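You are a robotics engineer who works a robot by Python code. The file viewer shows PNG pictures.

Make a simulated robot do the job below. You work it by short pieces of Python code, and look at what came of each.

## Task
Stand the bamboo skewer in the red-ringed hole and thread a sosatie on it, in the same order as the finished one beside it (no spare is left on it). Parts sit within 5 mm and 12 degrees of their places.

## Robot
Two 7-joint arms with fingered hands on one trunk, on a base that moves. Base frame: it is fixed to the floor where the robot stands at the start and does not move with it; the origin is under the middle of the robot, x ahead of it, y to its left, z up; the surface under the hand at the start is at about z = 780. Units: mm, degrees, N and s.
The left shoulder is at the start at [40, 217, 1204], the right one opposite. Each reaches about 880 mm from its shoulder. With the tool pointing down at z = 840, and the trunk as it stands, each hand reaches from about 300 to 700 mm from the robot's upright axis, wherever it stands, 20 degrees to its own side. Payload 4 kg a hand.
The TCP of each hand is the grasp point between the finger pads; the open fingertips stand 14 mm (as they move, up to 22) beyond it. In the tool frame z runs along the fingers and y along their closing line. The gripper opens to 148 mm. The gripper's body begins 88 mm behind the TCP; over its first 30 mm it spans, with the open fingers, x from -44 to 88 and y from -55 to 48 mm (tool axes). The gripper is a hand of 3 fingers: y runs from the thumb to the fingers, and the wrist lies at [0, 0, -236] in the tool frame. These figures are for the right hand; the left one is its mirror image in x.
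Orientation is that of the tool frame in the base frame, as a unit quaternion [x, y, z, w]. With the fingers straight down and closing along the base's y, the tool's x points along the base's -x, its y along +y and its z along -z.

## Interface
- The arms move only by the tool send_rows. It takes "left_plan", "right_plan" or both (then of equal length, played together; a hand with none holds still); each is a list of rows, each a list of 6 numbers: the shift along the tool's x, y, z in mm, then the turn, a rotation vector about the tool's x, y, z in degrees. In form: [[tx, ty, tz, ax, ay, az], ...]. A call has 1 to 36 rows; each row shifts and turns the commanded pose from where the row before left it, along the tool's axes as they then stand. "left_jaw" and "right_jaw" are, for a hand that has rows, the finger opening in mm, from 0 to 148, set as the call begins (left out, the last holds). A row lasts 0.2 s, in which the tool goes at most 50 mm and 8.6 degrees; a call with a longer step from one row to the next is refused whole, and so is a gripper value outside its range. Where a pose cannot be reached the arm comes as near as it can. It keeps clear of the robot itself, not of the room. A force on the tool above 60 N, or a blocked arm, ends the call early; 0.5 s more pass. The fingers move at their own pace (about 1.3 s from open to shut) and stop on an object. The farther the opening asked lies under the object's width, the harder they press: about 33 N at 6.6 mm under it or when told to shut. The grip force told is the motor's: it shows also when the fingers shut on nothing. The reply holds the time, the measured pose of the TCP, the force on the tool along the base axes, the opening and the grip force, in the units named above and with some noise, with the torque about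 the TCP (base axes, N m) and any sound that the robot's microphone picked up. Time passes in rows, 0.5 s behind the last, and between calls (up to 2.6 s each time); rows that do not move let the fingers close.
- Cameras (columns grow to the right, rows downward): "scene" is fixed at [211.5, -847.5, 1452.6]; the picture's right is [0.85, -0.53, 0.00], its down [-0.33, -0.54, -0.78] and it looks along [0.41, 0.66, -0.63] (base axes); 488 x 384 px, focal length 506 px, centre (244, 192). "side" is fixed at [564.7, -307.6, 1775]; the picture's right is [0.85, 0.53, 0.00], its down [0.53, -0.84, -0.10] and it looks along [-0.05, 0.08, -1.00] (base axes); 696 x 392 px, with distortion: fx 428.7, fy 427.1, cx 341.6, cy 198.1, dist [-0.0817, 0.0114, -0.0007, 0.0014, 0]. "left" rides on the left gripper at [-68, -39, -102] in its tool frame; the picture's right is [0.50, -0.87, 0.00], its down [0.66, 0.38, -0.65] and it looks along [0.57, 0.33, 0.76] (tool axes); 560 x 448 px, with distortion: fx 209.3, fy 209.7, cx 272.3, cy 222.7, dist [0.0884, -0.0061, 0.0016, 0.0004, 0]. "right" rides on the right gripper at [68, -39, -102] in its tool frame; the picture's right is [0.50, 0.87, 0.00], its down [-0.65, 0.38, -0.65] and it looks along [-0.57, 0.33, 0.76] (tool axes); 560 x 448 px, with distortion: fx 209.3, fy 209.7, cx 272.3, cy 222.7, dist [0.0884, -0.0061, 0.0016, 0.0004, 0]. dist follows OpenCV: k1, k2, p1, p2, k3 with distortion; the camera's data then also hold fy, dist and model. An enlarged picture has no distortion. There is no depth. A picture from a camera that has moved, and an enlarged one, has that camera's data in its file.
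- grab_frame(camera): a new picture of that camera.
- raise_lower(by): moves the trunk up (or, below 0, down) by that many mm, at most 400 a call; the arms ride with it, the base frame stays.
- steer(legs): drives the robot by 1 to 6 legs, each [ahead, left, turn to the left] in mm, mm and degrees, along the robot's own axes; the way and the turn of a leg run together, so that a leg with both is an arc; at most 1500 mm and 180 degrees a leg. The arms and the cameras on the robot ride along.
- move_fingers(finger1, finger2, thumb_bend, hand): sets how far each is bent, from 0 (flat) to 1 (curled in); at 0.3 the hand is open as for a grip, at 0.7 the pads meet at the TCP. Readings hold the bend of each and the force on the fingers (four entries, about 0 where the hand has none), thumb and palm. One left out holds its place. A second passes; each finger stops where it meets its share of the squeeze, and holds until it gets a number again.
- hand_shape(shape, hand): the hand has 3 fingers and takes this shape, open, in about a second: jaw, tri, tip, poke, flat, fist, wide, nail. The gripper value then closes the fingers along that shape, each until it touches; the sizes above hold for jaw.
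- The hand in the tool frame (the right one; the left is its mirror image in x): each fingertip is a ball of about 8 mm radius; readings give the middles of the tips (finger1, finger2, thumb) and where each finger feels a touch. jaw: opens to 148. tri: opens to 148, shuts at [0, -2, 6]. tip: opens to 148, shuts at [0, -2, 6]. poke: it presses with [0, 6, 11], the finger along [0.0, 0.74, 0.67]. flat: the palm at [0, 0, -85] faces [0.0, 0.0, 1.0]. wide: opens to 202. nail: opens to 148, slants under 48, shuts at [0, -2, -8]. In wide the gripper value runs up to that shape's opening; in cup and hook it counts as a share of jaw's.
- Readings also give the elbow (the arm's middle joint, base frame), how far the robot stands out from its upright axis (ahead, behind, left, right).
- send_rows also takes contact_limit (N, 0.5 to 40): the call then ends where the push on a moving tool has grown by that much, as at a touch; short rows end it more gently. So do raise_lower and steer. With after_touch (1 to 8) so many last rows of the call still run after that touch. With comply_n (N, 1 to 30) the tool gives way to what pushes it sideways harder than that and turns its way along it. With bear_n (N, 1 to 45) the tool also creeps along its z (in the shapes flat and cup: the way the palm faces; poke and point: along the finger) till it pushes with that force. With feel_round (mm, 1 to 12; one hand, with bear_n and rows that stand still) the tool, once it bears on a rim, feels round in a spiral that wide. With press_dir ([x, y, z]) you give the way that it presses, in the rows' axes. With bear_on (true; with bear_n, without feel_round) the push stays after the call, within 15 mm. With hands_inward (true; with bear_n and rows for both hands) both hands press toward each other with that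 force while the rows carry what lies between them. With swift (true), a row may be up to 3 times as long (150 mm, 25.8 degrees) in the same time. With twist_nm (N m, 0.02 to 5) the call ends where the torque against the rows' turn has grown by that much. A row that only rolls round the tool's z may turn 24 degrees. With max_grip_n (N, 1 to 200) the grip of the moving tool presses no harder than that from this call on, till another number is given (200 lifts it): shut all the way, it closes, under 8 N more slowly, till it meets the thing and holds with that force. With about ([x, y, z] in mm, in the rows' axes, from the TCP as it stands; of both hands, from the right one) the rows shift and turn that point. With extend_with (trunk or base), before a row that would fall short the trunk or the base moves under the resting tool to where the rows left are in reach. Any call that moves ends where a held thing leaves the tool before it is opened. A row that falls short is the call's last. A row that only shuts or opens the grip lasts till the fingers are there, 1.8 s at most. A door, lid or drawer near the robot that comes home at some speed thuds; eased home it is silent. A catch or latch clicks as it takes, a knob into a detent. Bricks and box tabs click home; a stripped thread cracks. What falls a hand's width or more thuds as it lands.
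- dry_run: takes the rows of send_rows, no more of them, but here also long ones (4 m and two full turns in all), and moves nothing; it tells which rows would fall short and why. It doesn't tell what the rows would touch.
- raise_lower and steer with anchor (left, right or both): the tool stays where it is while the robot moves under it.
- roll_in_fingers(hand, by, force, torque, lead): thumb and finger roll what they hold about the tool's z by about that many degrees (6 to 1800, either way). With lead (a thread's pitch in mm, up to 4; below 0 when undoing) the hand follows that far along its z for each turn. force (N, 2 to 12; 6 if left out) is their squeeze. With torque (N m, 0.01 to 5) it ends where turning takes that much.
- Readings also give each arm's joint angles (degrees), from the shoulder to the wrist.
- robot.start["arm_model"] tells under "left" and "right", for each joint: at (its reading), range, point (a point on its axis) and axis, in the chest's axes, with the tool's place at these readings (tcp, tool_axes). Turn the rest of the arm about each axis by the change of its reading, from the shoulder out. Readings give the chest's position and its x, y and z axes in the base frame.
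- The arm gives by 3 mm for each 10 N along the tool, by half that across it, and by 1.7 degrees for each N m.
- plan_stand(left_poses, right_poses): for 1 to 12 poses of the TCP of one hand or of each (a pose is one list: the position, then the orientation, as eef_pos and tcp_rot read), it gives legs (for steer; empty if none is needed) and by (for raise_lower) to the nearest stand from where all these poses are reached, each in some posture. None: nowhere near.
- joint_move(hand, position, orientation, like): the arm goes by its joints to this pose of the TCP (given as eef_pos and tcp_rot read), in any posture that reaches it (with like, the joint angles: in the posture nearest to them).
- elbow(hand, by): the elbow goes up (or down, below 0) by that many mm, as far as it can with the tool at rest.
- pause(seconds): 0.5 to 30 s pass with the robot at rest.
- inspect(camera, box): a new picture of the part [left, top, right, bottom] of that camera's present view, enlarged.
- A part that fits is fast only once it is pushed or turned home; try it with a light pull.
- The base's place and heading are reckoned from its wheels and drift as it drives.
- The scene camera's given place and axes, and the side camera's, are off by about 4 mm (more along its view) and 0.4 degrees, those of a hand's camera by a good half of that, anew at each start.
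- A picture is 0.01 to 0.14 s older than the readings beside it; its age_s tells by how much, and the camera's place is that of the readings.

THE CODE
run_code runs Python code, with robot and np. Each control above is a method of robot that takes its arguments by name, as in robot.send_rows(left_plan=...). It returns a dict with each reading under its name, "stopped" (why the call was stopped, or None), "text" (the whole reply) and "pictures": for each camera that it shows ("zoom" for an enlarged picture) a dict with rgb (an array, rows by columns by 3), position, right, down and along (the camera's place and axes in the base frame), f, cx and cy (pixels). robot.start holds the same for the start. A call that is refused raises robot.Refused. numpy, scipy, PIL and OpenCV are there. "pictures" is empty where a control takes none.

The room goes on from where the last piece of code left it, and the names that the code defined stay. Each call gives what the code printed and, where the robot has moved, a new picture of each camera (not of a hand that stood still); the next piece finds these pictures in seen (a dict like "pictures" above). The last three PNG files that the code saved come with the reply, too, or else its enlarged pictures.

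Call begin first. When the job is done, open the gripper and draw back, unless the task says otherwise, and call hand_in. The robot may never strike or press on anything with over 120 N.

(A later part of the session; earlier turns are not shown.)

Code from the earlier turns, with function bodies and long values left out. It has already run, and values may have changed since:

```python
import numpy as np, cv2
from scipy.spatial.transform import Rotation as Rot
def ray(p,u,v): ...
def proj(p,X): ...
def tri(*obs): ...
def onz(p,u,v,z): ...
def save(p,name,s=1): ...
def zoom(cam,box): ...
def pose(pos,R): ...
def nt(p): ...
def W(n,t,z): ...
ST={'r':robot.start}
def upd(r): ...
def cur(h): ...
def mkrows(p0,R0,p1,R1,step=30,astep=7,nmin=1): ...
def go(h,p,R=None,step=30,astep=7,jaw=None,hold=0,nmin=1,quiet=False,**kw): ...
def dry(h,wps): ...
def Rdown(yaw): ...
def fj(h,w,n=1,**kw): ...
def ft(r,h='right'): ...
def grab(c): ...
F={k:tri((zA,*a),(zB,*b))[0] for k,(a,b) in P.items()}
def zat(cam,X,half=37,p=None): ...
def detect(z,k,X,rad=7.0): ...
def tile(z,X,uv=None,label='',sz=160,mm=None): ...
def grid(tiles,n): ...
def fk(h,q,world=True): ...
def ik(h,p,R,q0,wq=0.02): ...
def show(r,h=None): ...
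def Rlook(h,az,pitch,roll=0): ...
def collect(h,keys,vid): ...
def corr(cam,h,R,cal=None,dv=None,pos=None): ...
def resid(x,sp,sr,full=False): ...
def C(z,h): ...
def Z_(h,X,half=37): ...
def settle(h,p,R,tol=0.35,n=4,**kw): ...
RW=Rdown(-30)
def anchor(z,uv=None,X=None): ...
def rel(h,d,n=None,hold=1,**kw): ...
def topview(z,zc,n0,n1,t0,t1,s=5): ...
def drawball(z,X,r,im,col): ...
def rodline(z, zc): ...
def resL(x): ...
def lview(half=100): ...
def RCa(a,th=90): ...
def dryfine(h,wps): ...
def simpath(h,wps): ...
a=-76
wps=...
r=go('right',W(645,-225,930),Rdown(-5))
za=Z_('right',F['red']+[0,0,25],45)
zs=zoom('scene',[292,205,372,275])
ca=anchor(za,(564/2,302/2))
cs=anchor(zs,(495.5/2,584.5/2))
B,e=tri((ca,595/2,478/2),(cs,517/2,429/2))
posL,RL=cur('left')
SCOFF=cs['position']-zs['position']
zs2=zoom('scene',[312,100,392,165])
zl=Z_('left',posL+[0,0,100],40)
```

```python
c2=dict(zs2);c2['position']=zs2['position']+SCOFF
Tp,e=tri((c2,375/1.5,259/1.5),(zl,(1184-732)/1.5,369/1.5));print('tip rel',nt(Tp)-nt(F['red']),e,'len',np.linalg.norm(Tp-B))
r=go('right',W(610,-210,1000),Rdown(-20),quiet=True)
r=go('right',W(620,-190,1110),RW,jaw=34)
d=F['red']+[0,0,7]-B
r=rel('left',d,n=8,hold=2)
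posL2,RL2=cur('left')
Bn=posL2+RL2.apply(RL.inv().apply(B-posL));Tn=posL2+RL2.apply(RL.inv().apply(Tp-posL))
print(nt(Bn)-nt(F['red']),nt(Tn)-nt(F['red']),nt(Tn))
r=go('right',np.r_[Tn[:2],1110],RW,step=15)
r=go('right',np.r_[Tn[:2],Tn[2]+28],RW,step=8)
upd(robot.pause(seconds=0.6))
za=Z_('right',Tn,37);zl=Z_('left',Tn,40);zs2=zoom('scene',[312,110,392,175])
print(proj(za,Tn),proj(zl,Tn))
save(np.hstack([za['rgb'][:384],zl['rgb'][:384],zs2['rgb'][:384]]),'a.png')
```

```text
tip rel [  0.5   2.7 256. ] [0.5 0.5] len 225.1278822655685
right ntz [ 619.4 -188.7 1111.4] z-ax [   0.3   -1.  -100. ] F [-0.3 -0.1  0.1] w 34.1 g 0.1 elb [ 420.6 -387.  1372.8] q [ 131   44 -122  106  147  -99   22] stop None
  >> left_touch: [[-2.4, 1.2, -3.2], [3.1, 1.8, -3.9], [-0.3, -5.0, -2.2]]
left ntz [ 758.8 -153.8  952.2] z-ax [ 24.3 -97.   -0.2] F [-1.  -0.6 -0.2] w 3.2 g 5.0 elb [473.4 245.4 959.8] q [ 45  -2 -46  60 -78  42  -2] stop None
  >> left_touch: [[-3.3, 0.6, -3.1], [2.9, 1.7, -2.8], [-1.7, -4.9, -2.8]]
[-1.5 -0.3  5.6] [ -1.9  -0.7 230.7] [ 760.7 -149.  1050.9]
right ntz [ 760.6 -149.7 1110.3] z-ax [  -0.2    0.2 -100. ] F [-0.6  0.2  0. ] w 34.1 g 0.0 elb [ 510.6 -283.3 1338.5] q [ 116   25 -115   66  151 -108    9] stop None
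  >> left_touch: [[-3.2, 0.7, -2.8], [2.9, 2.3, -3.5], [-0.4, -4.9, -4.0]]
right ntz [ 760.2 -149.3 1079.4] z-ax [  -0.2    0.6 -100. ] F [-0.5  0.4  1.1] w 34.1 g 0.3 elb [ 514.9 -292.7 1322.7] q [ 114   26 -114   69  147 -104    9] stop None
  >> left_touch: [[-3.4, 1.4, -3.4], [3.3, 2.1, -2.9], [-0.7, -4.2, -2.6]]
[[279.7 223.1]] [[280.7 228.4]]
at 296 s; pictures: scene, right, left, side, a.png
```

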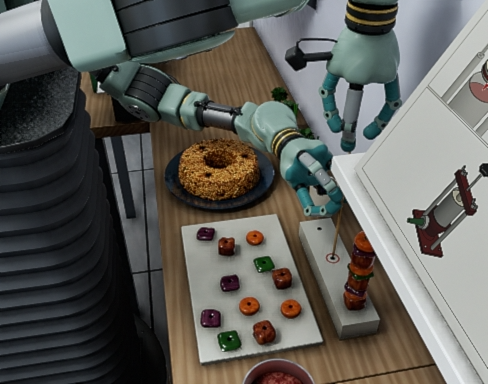

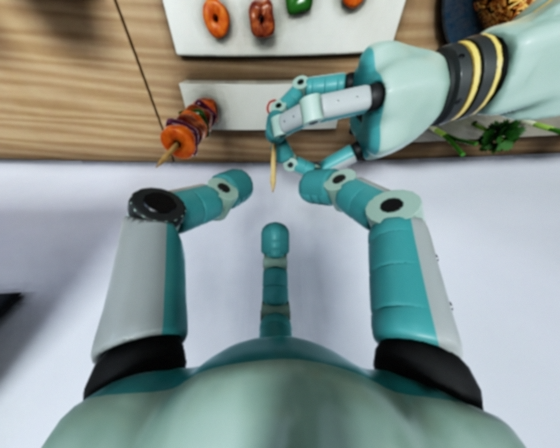

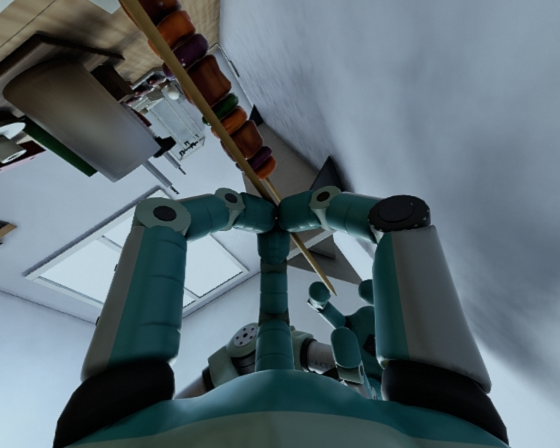

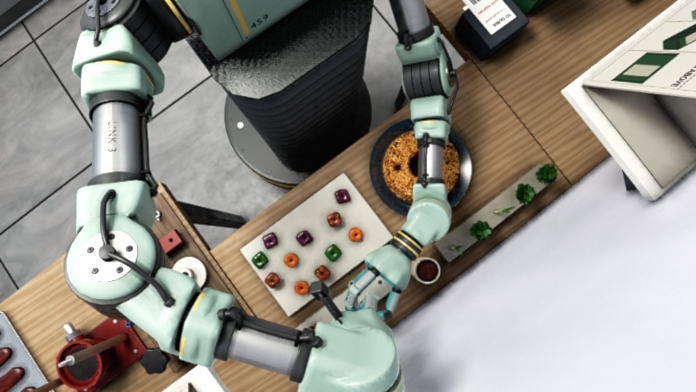

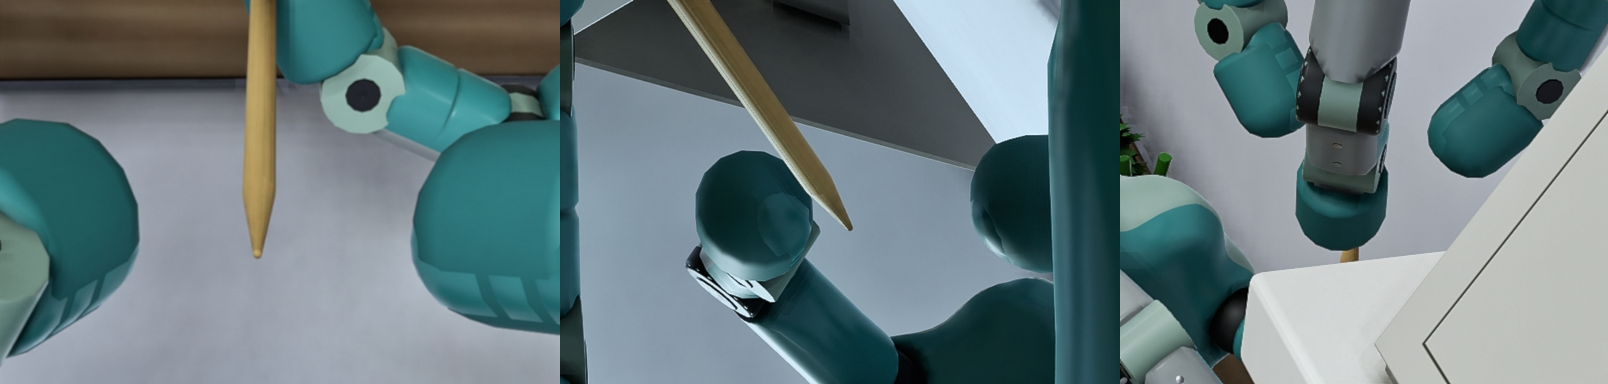

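```python
obsT=[(za,257.5,256)]
X,e=tri((za,257.5,256),(zl,850.5-560,230));print(nt(X),e)
tg=np.r_[X[:2],1018]
r=go('right',np.r_[X[:2],1072],RW,step=3,quiet=True)
r=go('right',tg,RW,step=6,contact_limit=3,hold=2)
za2=Z_('right',X,45);zl=Z_('left',X-[0,0,35],45)
print(proj(za2,X))
save(np.hstack([za2['rgb'][:440],zl['rgb'][:440]]),'a.png',1.4)
```

```text
[ 761.6 -151.6 1056.9] [0. 0.]
right ntz [ 762.8 -151.8 1015.6] z-ax [   0.2   -0.  -100. ] F [0.3 0.9 0. ] w 34.1 g 0.1 elb [ 524.5 -300.1 1290. ] q [ 108   28 -114   72  139  -97    8] stop None
  >> left_touch: [[-2.6, 1.1, -3.3], [3.0, 1.5, -2.8], [-1.2, -5.2, -2.9]]
[[280.1 225.3]]
at 300 s; pictures: scene, right, side, a.png
```

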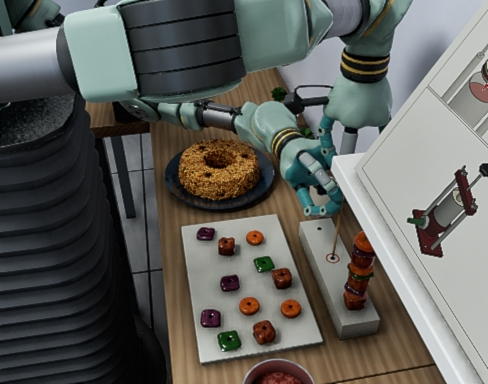

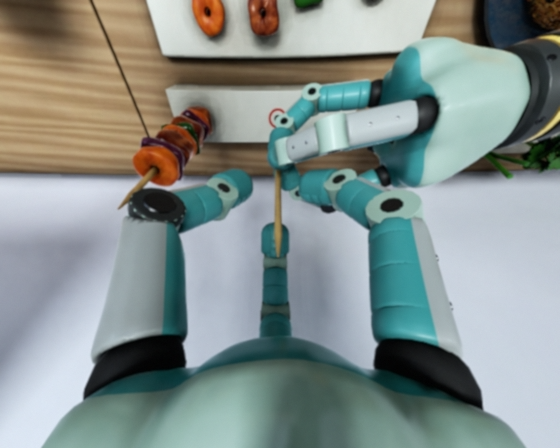

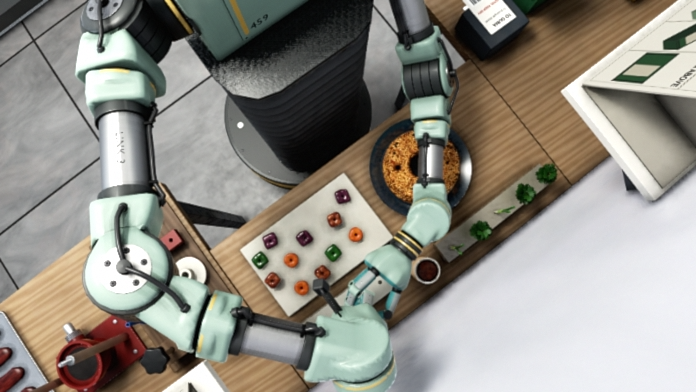

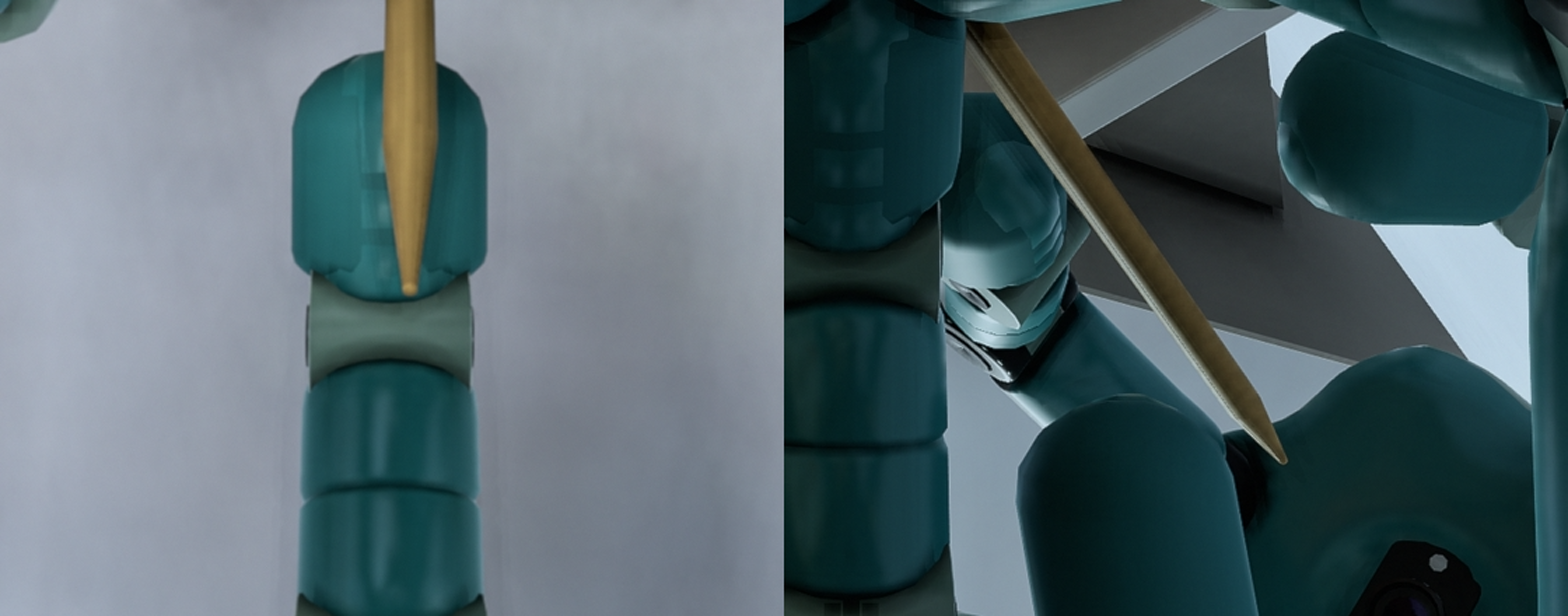

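```python
pos,R=cur('right')
X2,e=tri((za2,293,209),(zl,(1284-784)/1.4,462/1.4));print(nt(X2),e,'rel hand',nt(X2-pos))
X3,e=tri((za2,293,209),obsT[0]);print(nt(X3),e,'rel hand',nt(X3-pos))
for zz in(1054,1056,1058): print(zz,nt(onz(za2,293,209,zz)-pos))
zs=zoom('scene',[292,220,372,285]);print(detect(zs,'red',F['red']-SCOFF))
save(zs,'a.png',2)
```

```text
[ 761.7 -150.4 1054.8] [0. 0.] rel hand [-1.1  1.4 39.2]
[ 764.1 -151.  1052.8] [0.7 0.7] rel hand [ 1.3  0.8 37.2]
1054 [-0.2  1.5 38.4]
1056 [-2.6  1.4 40.4]
1058 [-5.   1.3 42.4]
(248.0085167889704, 226.68554591950186)
at 300 s; pictures: a.png
```

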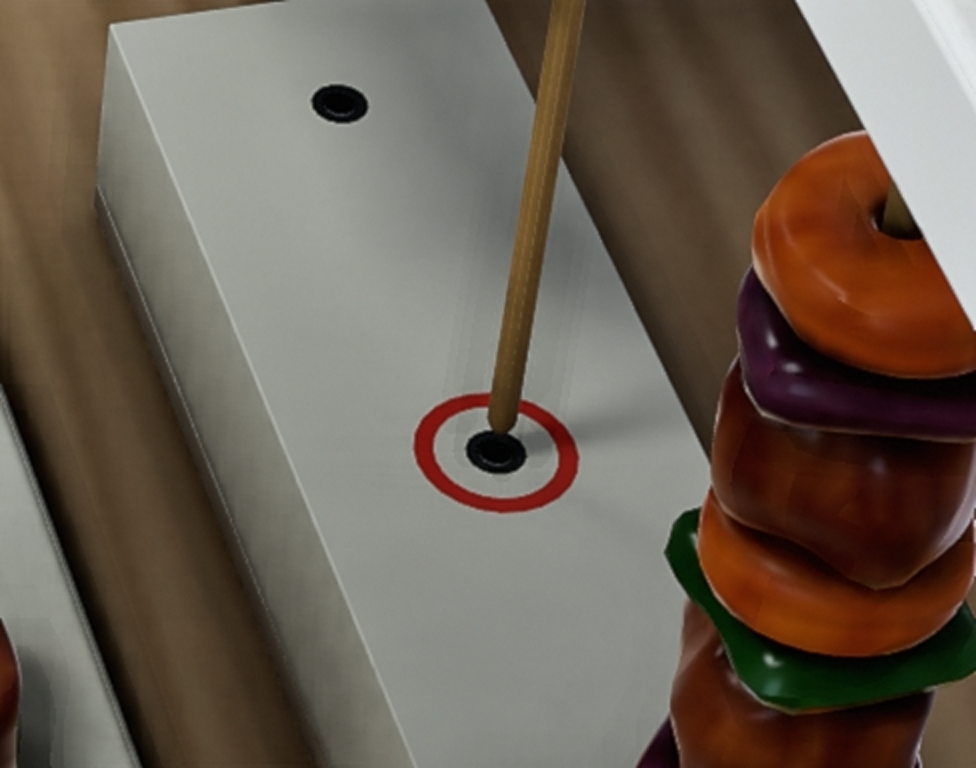

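```python
for w in [20,14,10]:
    r=fj('right',w,4,max_grip_n=3);print(w,end=' ');ft(r);ft(r,'left')
    if max(r['right_finger forces'])>0.25: break
show(r)
pos,R=cur('right')
za2=Z_('right',pos+R.apply([0,0,6]),45);zl=Z_('left',pos,45);zs=zoom('scene',[292,220,372,285])
save(np.hstack([za2['rgb'][:384],zl['rgb'][:384],zs['rgb'][:384]]),'a.png')
```

```text
20 jaw 19.3 0.1 [0.65, 0.65, 0.65] [[15.1, 9.2, 5.9], [-15.0, 9.0, 6.1], [-0.2, -17.8, 5.9]] [0.0, 0.0, 0.1, 0.0, 0.0, 0.0]
nail 3.2 4.7 [0.74, 0.74, 0.62] [[-6.6, 5.4, -9.6], [7.1, 5.1, -8.1], [0.2, -10.5, -9.7]] [6.7, 5.0, 0.0, 0.1, 5.8, 0.0]
14 jaw 13.5 0.1 [0.66, 0.67, 0.66] [[13.8, 8.5, 5.9], [-12.8, 7.4, 6.1], [0.4, -14.5, 6.4]] [0.1, 0.0, 0.0, 0.1, 0.0, 0.0]
nail 3.2 5.4 [0.74, 0.74, 0.62] [[-6.6, 5.4, -9.6], [7.1, 5.1, -8.1], [0.2, -10.5, -9.7]] [6.8, 5.0, 0.1, 0.0, 5.8, 0.0]
10 jaw 10.5 0.0 [0.67, 0.68, 0.67] [[10.7, 6.0, 6.6], [-11.4, 5.7, 4.5], [0.6, -13.3, 5.8]] [0.0, 0.1, 0.0, 0.0, 0.0, 0.1]
nail 3.0 5.0 [0.74, 0.74, 0.62] [[-6.6, 5.4, -9.6], [7.1, 5.1, -8.1], [0.2, -10.5, -9.7]] [6.4, 5.1, 0.0, 0.2, 5.7, 0.0]
left ntz [ 758.8 -154.   952.2] z-ax [ 24.1 -97.1  -0.2] F [ 0.1 -0.1  0.1] w 3.0 g 5.0 elb [476.7 245.4 956.9] q [ 45  -2 -46  60 -79  42  -2] stop None
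right ntz [ 762.9 -152.  1015.7] z-ax [  -0.    -0.2 -100. ] F [ 0.4 -0.1 -0.6] w 10.5 g 0.0 elb [ 524.5 -300.1 1290. ] q [ 108   28 -114   72  139  -97    8] stop None
  >> left_touch: [[-2.8, 0.5, -2.9], [2.1, 1.9, -2.6], [-1.6, -5.3, -2.8]]
at 304 s; pictures: scene, right, side, a.png
```

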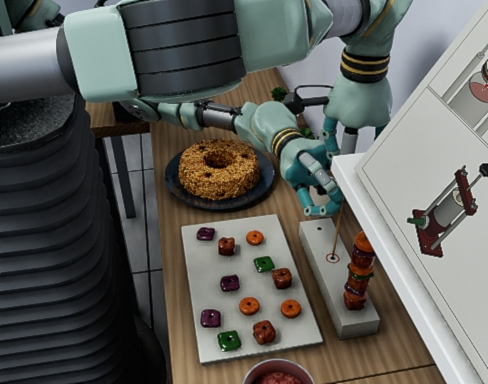

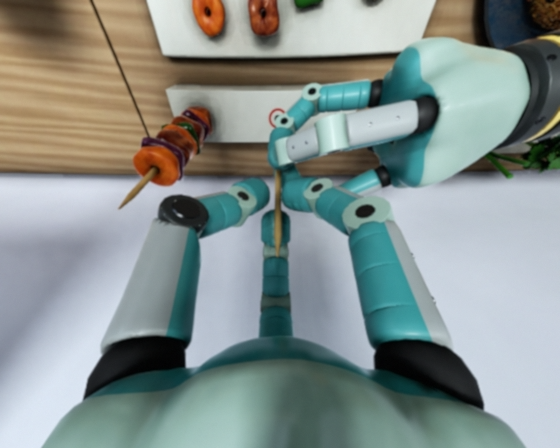

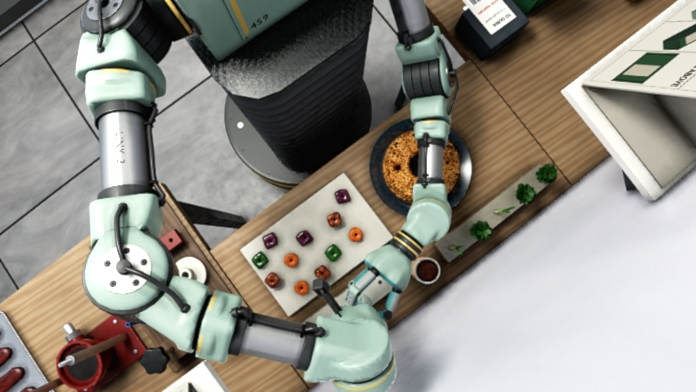

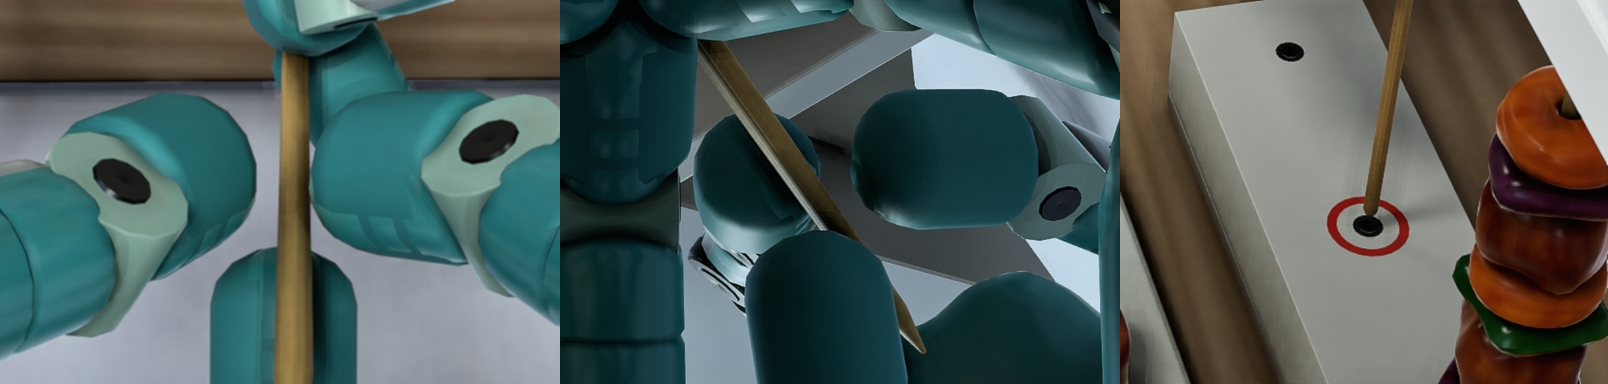

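```python
r=fj('right',6,4,max_grip_n=3);ft(r);ft(r,'left');print(r['stopped'])
r=fj('right',0,8,max_grip_n=3);ft(r);ft(r,'left')
r=upd(robot.pause(seconds=1));ft(r);ft(r,'left')
show(r)
pos,R=cur('right')
za2=Z_('right',pos+R.apply([0,0,6]),45);zl=Z_('left',pos,45);zs=zoom('scene',[292,220,372,285])
save(np.hstack([za2['rgb'][:384],zl['rgb'][:384],zs['rgb'][:384]]),'a.png')
```

```text
jaw 8.6 3.1 [0.7, 0.7, 0.68] [[8.8, 4.3, 4.8], [-7.6, 5.3, 3.9], [0.4, -10.5, 5.7]] [1.0, 0.5, 0.1, 0.0, 0.7, 0.1]
nail 3.0 5.0 [0.74, 0.74, 0.62] [[-6.6, 5.4, -9.6], [7.1, 5.1, -8.1], [0.2, -10.5, -9.7]] [7.0, 5.2, 0.0, 0.0, 5.5, 0.1]
None
jaw 8.6 3.2 [0.7, 0.7, 0.68] [[8.8, 4.3, 4.8], [-7.6, 5.3, 3.9], [0.4, -10.5, 5.7]] [1.0, 0.5, 0.0, 0.0, 0.6, 0.1]
nail 3.0 4.9 [0.74, 0.74, 0.62] [[-6.6, 5.4, -9.6], [7.1, 5.1, -8.1], [0.2, -10.5, -9.7]] [7.0, 5.2, 0.1, 0.0, 5.5, 0.1]
jaw 8.6 3.6 [0.7, 0.7, 0.68] [[8.8, 4.3, 4.8], [-7.6, 5.3, 3.9], [0.4, -10.5, 5.7]] [0.9, 0.6, 0.0, 0.1, 0.6, 0.1]
nail 3.0 4.9 [0.74, 0.74, 0.62] [[-6.6, 5.4, -9.6], [7.1, 5.1, -8.1], [0.2, -10.5, -9.7]] [7.0, 5.2, 0.0, 0.0, 5.5, 0.0]
left ntz [ 759.  -154.1  952.2] z-ax [ 24.5 -97.   -0.6] F [-0.3  0.2  0.4] w 3.0 g 4.9 elb [476.7 245.4 956.9] q [ 45  -2 -46  60 -79  42  -2] stop None
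right ntz [ 762.8 -151.9 1015.7] z-ax [   0.2   -0.  -100. ] F [-0.6  0.9 -0.4] w 8.6 g 3.6 elb [ 524.5 -300.1 1290. ] q [ 108   28 -114   72  139  -97    8] stop None
  >> left_touch: [[-3.6, 0.5, -2.9], [3.5, 2.3, -1.8], [0.2, -5.1, -3.0]]
  >> right_touch: [[1.6, 1.2, 4.9], [-1.3, 1.5, 4.7], [0.1, -1.6, 4.2]]
at 308 s; pictures: scene, left, side, a.png
```

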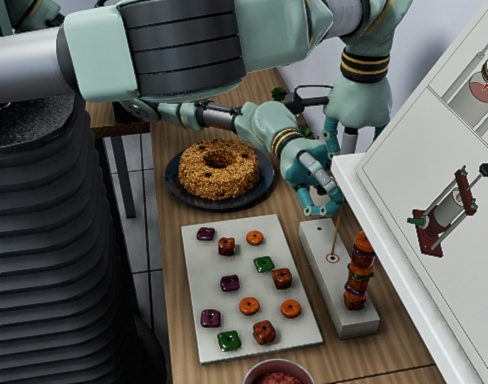

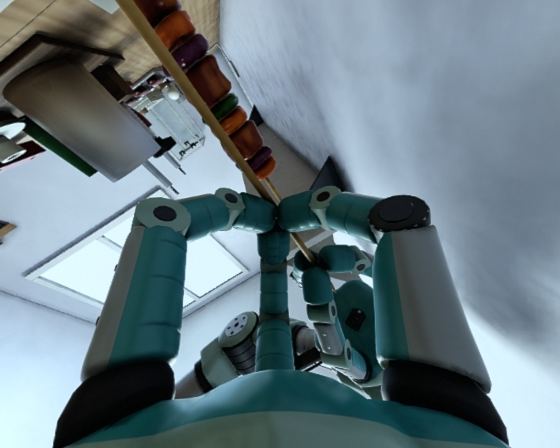

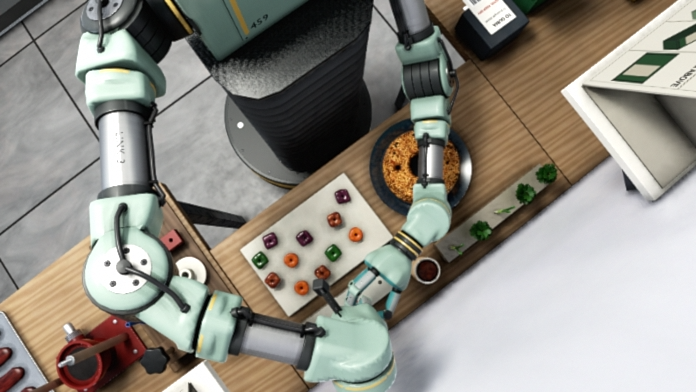

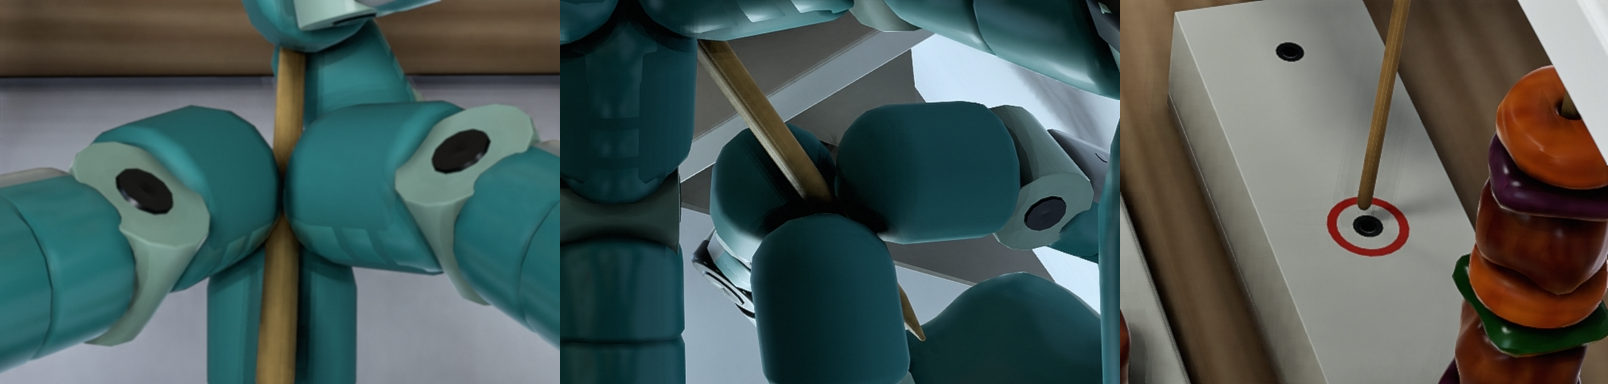

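```python
r=fj('right',0,3,max_grip_n=4);ft(r)
r=fj('left',9,3);ft(r,'left');ft(r)
r=fj('left',24,3);ft(r,'left');ft(r)
RL=cur('left')[1]
r=rel('left',RL.apply([0,0,-70]),n=12);ft(r)
zs=zoom('scene',[292,220,372,285]);za=Z_('right',F['red']+[0,0,8],37)
save(np.hstack([za['rgb'][:384],zs['rgb'][:384]]),'a.png',1.5)
```

```text
jaw 8.0 3.3 [0.7, 0.7, 0.68] [[7.7, 4.9, 4.2], [-7.3, 3.8, 3.3], [-0.5, -8.7, 4.2]] [1.6, 1.2, 0.1, 0.0, 1.0, 0.0]
nail 9.0 0.1 [0.72, 0.73, 0.61] [[-10.7, 5.8, -7.6], [10.3, 6.1, -7.7], [0.6, -13.5, -7.5]] [0.0, 0.0, 0.0, 0.0, 0.0, 0.0]
jaw 6.9 2.9 [0.7, 0.7, 0.68] [[7.7, 4.9, 4.2], [-6.5, 4.3, 4.7], [-1.0, -8.8, 4.7]] [1.3, 1.2, 0.1, 0.1, 0.8, 0.0]
nail 22.8 0.2 [0.69, 0.69, 0.57] [[-17.0, 10.6, -7.1], [17.7, 10.3, -8.3], [0.2, -20.1, -7.6]] [0.0, 0.0, 0.0, 0.0, 0.0, 0.1]
jaw 6.7 2.9 [0.7, 0.7, 0.68] [[7.2, 3.7, 4.7], [-7.7, 2.9, 4.9], [-1.0, -8.8, 4.7]] [1.2, 1.1, 0.1, 0.0, 1.4, 0.1]
left ntz [742.2 -86.1 952.6] z-ax [ 24.5 -97.   -0.4] F [-0.2 -0.7  0.5] w 22.8 g 0.1 elb [460.8 314.8 939.9] q [ 41   9 -46  74 -79  42   4] stop None
  >> right_touch: [[2.3, 0.6, 5.5], [-1.3, 1.2, 5.5], [-0.6, -2.1, 4.8]]
jaw 6.7 2.8 [0.7, 0.7, 0.68] [[7.2, 3.7, 4.7], [-7.7, 2.9, 4.9], [-1.0, -8.8, 4.7]] [1.3, 1.4, 0.0, 0.0, 1.4, 0.0]
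at 314 s; pictures: scene, left, side, a.png
```

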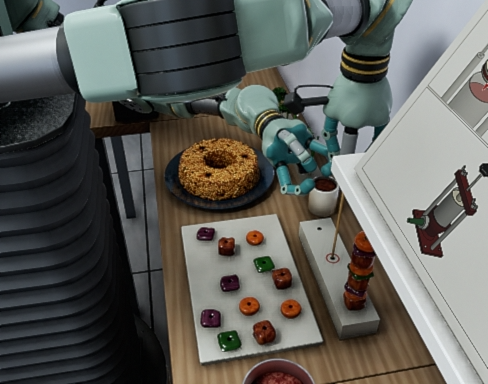

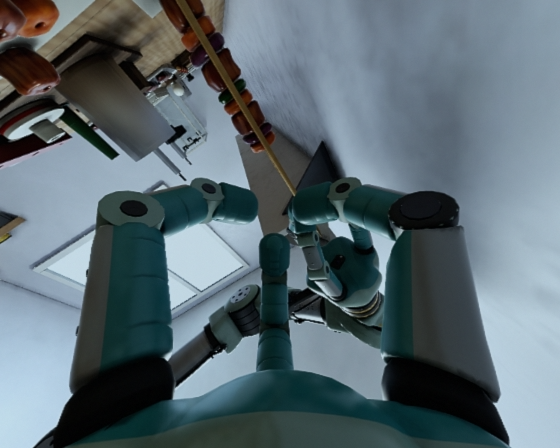

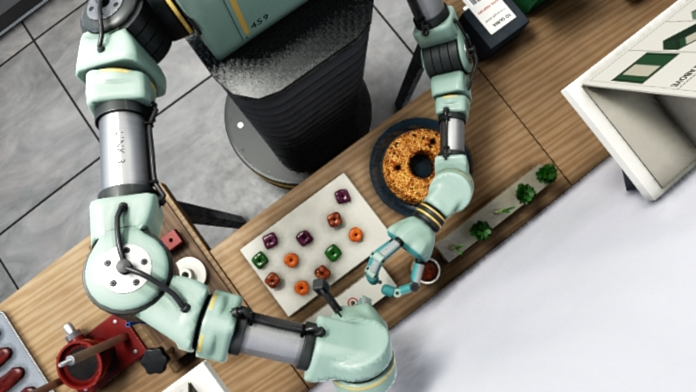

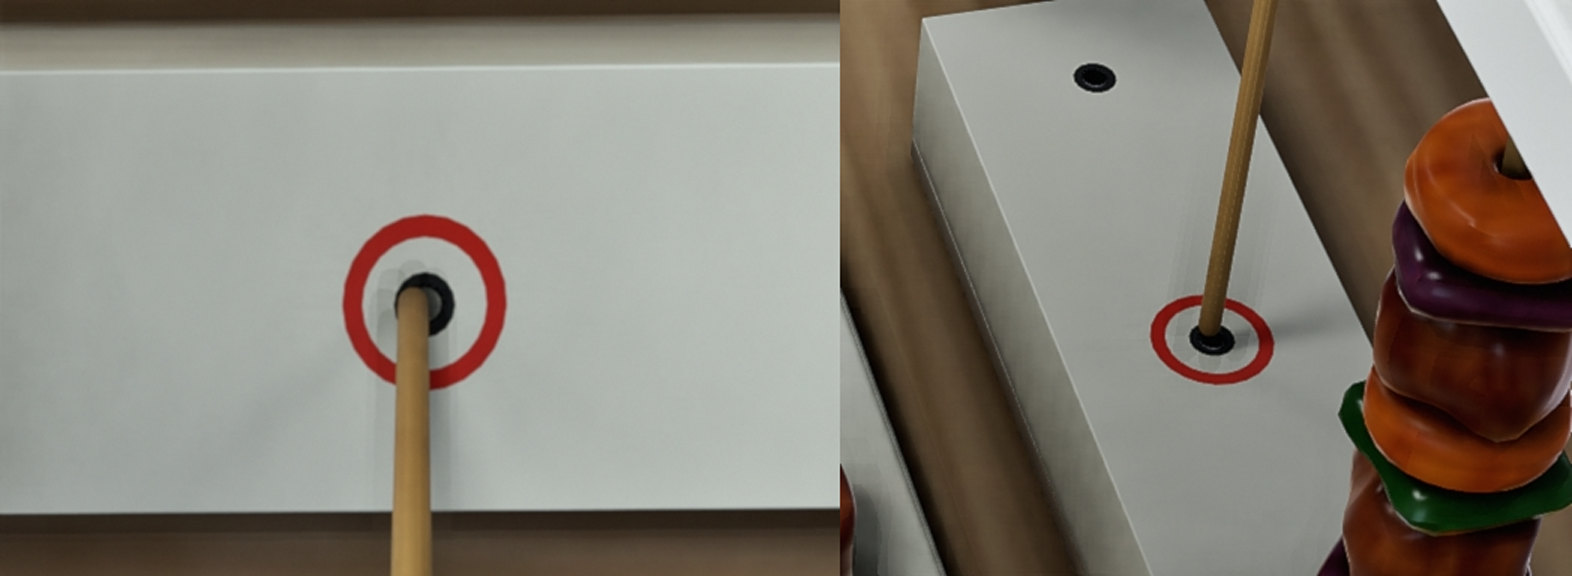

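```python
RV=Rlook('left',-65,20)
print(np.degrees((cur('left')[1].inv()*RV).as_rotvec()))
wps=[(W(700,10,1010),cur('left')[1]),(W(680,20,1010),RV),(W(700,-20,960),RV)]
dryfine('left',wps);simpath('left',wps)
```

```text
[-21.8 -20.7 145.8]
19 every row is in reach
    [ 40.  25. -45.  96. -81.  40.  21.] 0.0 [436.9 418.4 951.7]
    [  57.   36.  -67.  115. -134.   39.  -59.] 0.0 [ 473.9  471.2 1039.2]
    [  54.   28.  -69.  105. -136.   34.  -61.] 0.0 [ 481.9  429.1 1011.3]
at 314 s; pictures: scene, side
```

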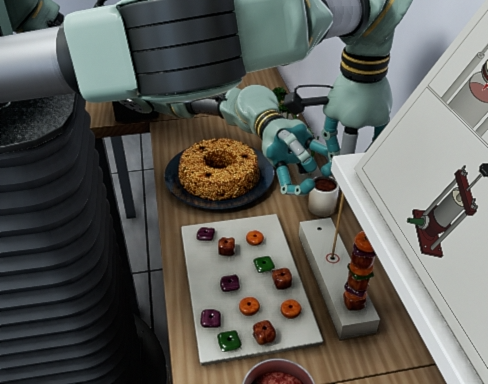

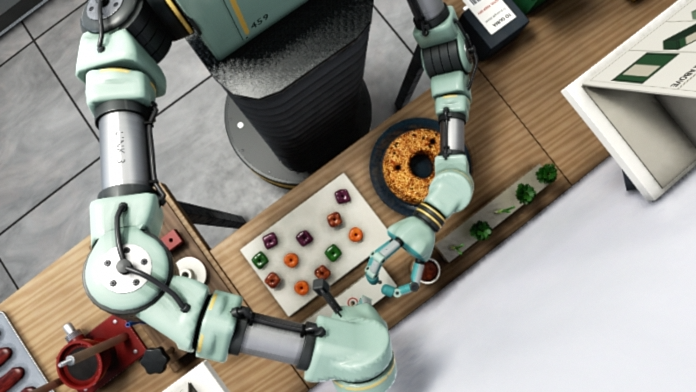

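```python
RL=cur('left')[1]
for p_,R_ in [(W(705,-25,965),RL),(W(690,-10,1040),RL),(W(680,0,1030),RV),(W(695,-15,965),RV)]:
    r=go('left',p_,R_,step=15,astep=6)
    if r['stopped'] or np.linalg.norm(cur('left')[0]-p_)>6: break
r=upd(robot.hand_shape(shape='jaw',hand='left'));ft(r)
upd(robot.pause(seconds=0.6))
def holeview(s=4):
    zb=Z_('left',F['red']+[0,0,8],37);za=Z_('right',F['red']+[0,0,8],37)
    save(np.hstack([za['rgb'][122:322,180:380],zb['rgb'][122:322,180:380]]),'a.png',s)
    return za,zb
za,zb=holeview()
print(detect(za,'red',F['red']),proj(za,F['red']),detect(zb,'red',F['red']),proj(zb,F['red']))
```

```text
left ntz [706.1 -24.2 963.6] z-ax [ 23.7 -97.2  -0.6] F [0.1 0.1 0.6] w 22.8 g 0.1 elb [431.3 383.7 933.6] q [ 37  20 -46  89 -79  40  11] stop None
  >> right_touch: [[1.8, 0.7, 5.3], [-1.0, 1.3, 4.2], [0.0, -1.9, 4.2]]
left ntz [ 688.9  -10.6 1039.5] z-ax [ 24.3 -97.   -0.2] F [ 0.1  0.9 -0.6] w 22.8 g 0.1 elb [449.6 420.4 969.2] q [ 44  26 -49 102 -87  34  34] stop None
  >> right_touch: [[2.3, 0.5, 4.8], [-0.5, 1.2, 5.2], [-0.3, -2.7, 5.6]]
left ntz [ 681.2    1.9 1030.2] z-ax [ 39.9 -85.2 -33.9] F [0.2 0.2 0. ] w 22.8 g 0.2 elb [ 491.3  464.  1068.4] q [  64   35  -72  116 -139   39  -49] stop None
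  >> right_touch: [[1.6, 0.9, 4.4], [-0.8, 0.9, 5.0], [0.3, -2.1, 4.9]]
left ntz [694.2 -15.  964.7] z-ax [ 39.5 -85.1 -34.5] F [ 0.2 -0.5  0.6] w 22.8 g 0.1 elb [ 485.3  441.5 1034.5] q [  58   31  -74  108 -140   32  -53] stop None
  >> right_touch: [[2.8, 1.9, 5.1], [-0.9, 0.8, 4.7], [0.3, -1.7, 5.3]]
jaw 5.8 2.8 [0.7, 0.7, 0.68] [[8.5, 3.7, 4.5], [-7.5, 4.7, 3.5], [-1.0, -8.8, 4.7]] [1.6, 1.9, 0.1, 0.0, 1.5, 0.0]
(275.38833375389015, 212.8122718479266) [[278.1 207. ]] (284.9894148586456, 246.11906640368176) [[280.1 244.2]]
at 327 s; pictures: scene, left, side, a.png
```

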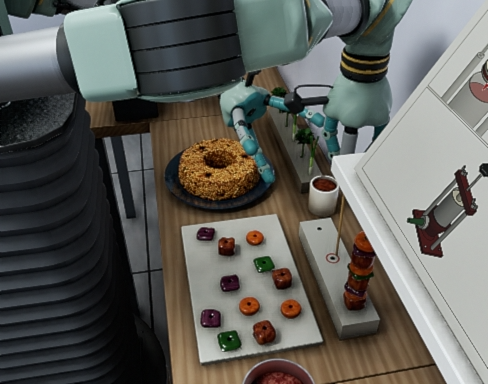

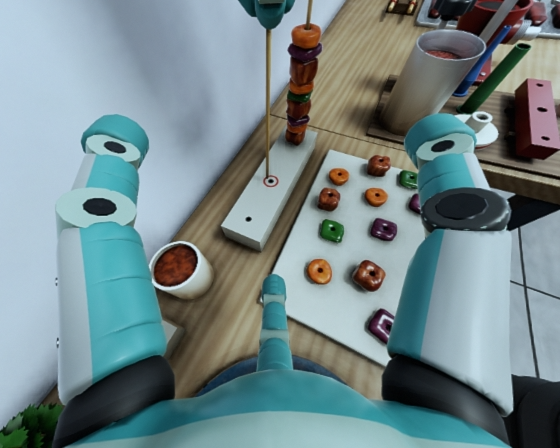

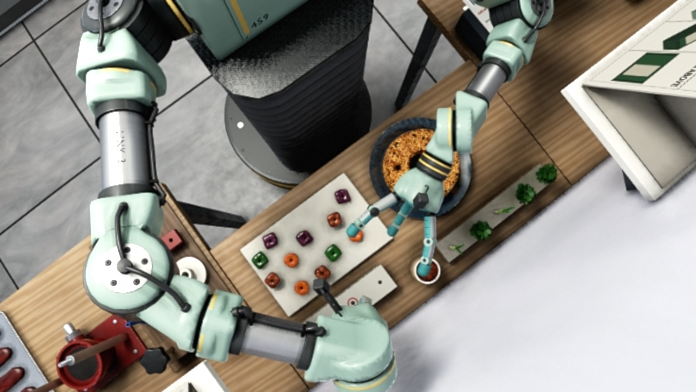

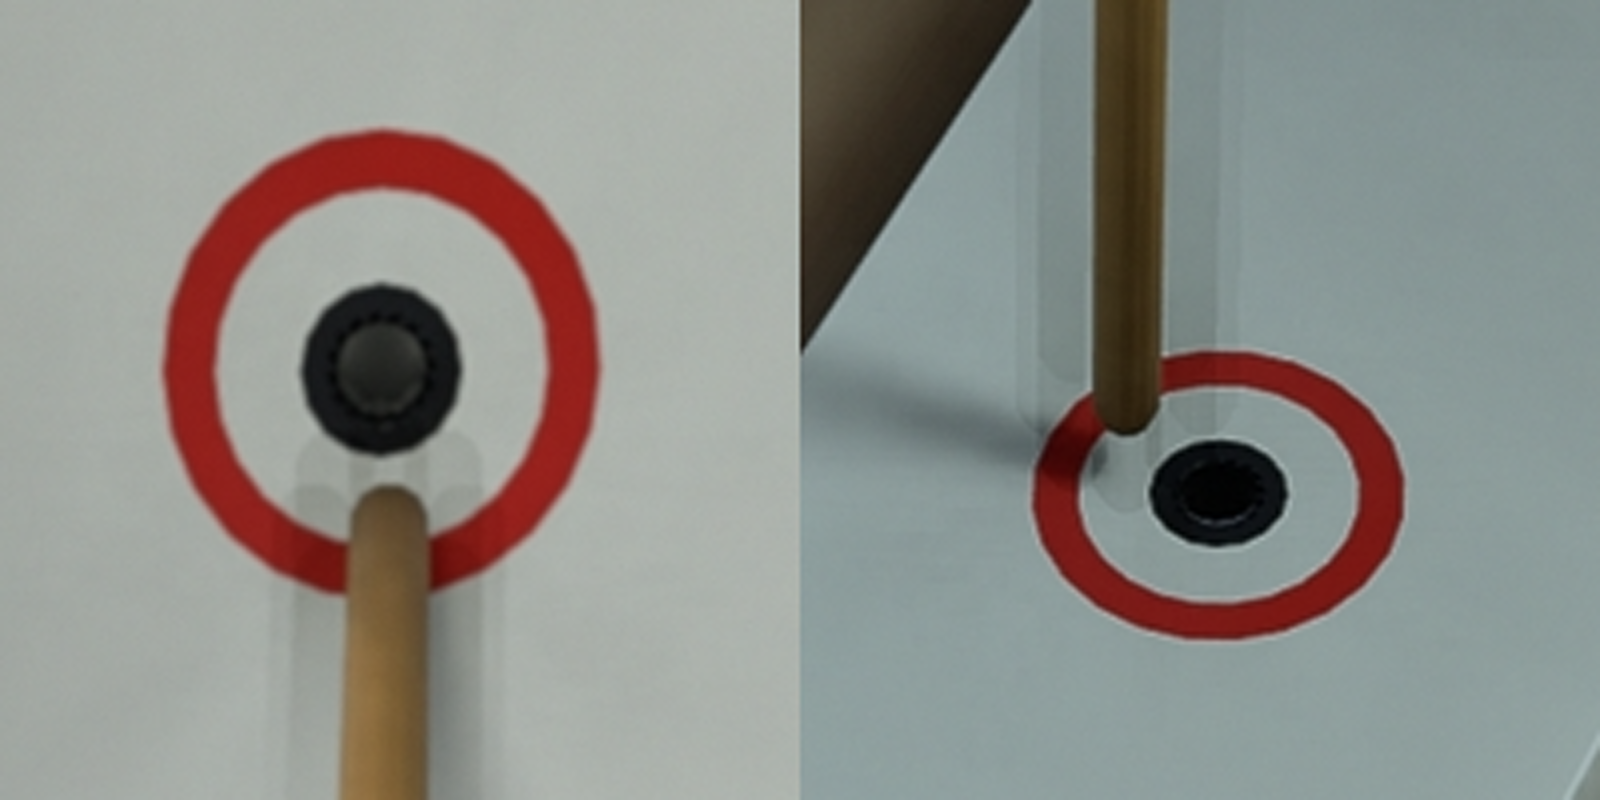

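```python
def rodend(z,near):
    im=cv2.GaussianBlur(z['rgb'].astype(np.float32),(0,0),0.8);R_,G_,B_=im[...,0],im[...,1],im[...,2]
    u,v=proj(z,near)[0];dep=(near-z['position'])@z['along'];s=z['f']/dep
    H,Wd=R_.shape;yy,xx=np.mgrid[:H,:Wd]
    m=((R_-B_)>0.22*R_)&((R_-B_)>10)&(G_>0.55*R_)&(G_>B_)&(np.hypot(xx-u,yy-v)<24*s)
    m=cv2.morphologyEx(m.astype(np.uint8),cv2.MORPH_OPEN,np.ones((5,5),np.uint8))
    n,lab,st,ce=cv2.connectedComponentsWithStats(m)
    best=None
    for i in range(1,n):
        if st[i,4]<20*s*s: continue
        pts=np.argwhere(lab==i)[:,::-1]+.5
        dd=np.min(np.hypot(*(pts-[u,v]).T))
        if best is None or dd<best[0]: best=(dd,pts)
    pts=best[1];up=proj(z,near+[0,0,10])[0]-[u,v];up/=np.linalg.norm(up);pr=np.array([-up[1],up[0]])
    al=pts@up;lo=np.percentile(al,0.2)
    sel=(al>lo+2*s)&(al<lo+6*s);lat=pts[sel]@pr;wd=(lat.max()-lat.min())
    return up*(lo+wd/2*0.95)+pr*lat.mean(),up,pr
def measure(sv=True):
    zb=Z_('left',F['red']+[0,0,8],37);za=Z_('right',F['red']+[0,0,8],37)
    ea=rodend(za,F['red']+[0,0,3])[0];eb=rodend(zb,F['red']+[0,0,3])[0]
    B,e=tri((anchor(za),*ea),(anchor(zb),*eb))
    with np.printoptions(precision=2): print('end',nt(B)-nt(F['red']),e,ST['r']['right_finger forces'],ST['r']['right_gripper_width'])
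    ia=za['rgb'].copy();ib=zb['rgb'].copy()
    for im,q in((ia,ea),(ib,eb)): cv2.circle(im,(int(q[0]),int(q[1])),0,(0,255,255),-1)
    if sv: save(np.hstack([ia[122:322,180:380],ib[122:322,180:380]]),'a.png',3)
    return B-F['red']
for i in range(5):
    d=measure();upd(robot.pause(seconds=1.5))
```

```text
end [6.41 0.24 6.42] [0.18 0.18] [1.5, 1.9, 0.1, 0.0, 1.6, 0.0] 5.8
end [5.6  0.09 6.59] [0.18 0.18] [1.7, 1.7, 0.0, 0.0, 1.5, 0.0] 5.8
end [5.68 0.1  6.26] [0.22 0.22] [1.7, 1.8, 0.2, 0.1, 1.6, 0.1] 5.8
end [5.67 0.1  6.25] [0.23 0.23] [1.6, 1.6, 0.1, 0.0, 1.5, 0.0] 5.8
end [5.67 0.09 6.23] [0.22 0.22] [1.5, 1.6, 0.0, 0.0, 1.6, 0.0] 5.8
at 334 s; pictures: scene, side, a.png
```

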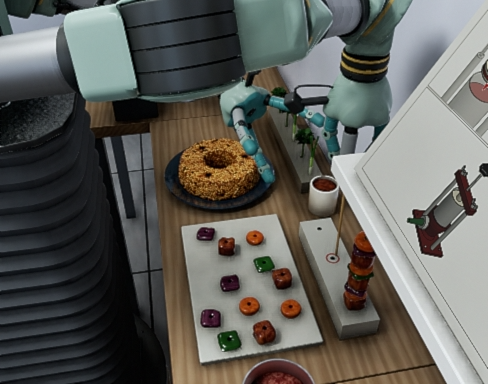

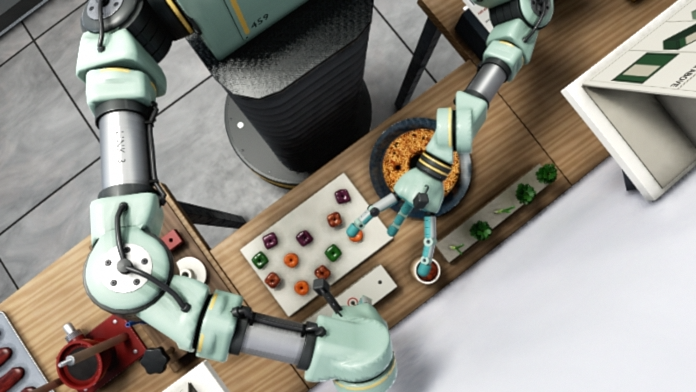

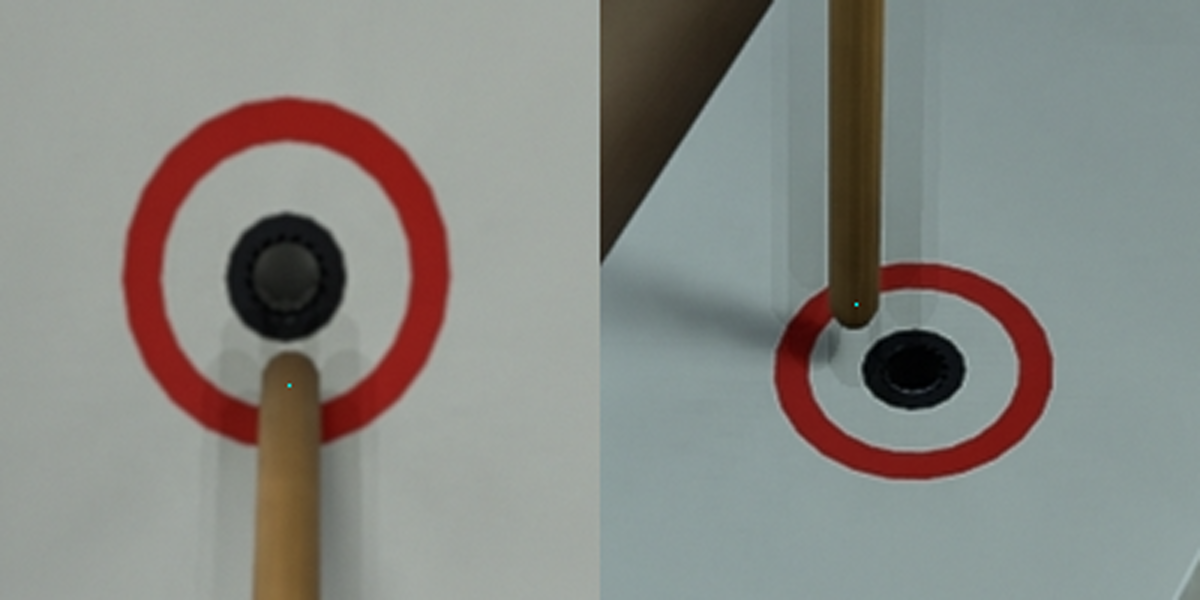

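```python
pos,R=cur('right')
G=pos+R.apply([0,0,5])+W(0,0.7,0);Bp=F['red']+d
ax=(G-Bp)/np.linalg.norm(G-Bp);rv=np.cross(ax,[0,0,1.]);print(np.degrees(np.linalg.norm(rv)))
Rn=Rot.from_rotvec(rv)*R
newB=F['red']+[0,0,d[2]]
pn=newB+Rot.from_rotvec(rv).apply(pos-Bp)
r=go('right',pn,Rn,nmin=6,hold=2)
d=measure()
for i in range(5):
    if np.linalg.norm(d[:2])<0.35: break
    r=rel('right',np.r_[-d[:2]*0.6,0],n=2,hold=2)
    d=measure()
```

```text
2.061165737744165
right ntz [ 762.1 -149.9 1017.5] z-ax [ -2.9  -1.4 -99.9] F [1.  0.2 0.2] w 5.8 g 2.6 elb [ 527.6 -295.4 1290.1] q [ 107   26 -114   69  141  -99    8] stop None
  >> right_touch: [[1.9, 1.2, 4.1], [-1.1, 1.1, 4.8], [-0.4, -2.3, 5.6]]
end [ 0.17 -0.43  6.58] [0.14 0.14] [1.7, 1.7, 0.1, 0.1, 1.4, 0.1] 5.8
right ntz [ 761.9 -149.7 1017. ] z-ax [ -2.9  -1.4 -99.9] F [-0.2  0.   0. ] w 5.8 g 2.9 elb [ 527.6 -295.4 1290.1] q [ 107   26 -114   69  141  -99    8] stop None
  >> right_touch: [[1.8, 0.5, 5.5], [-1.6, 0.9, 4.4], [0.2, -1.8, 5.2]]
end [-0.13 -0.17  5.76] [0.14 0.14] [1.6, 1.7, 0.0, 0.0, 1.5, 0.1] 5.8
at 338 s; pictures: scene, side, a.png
```

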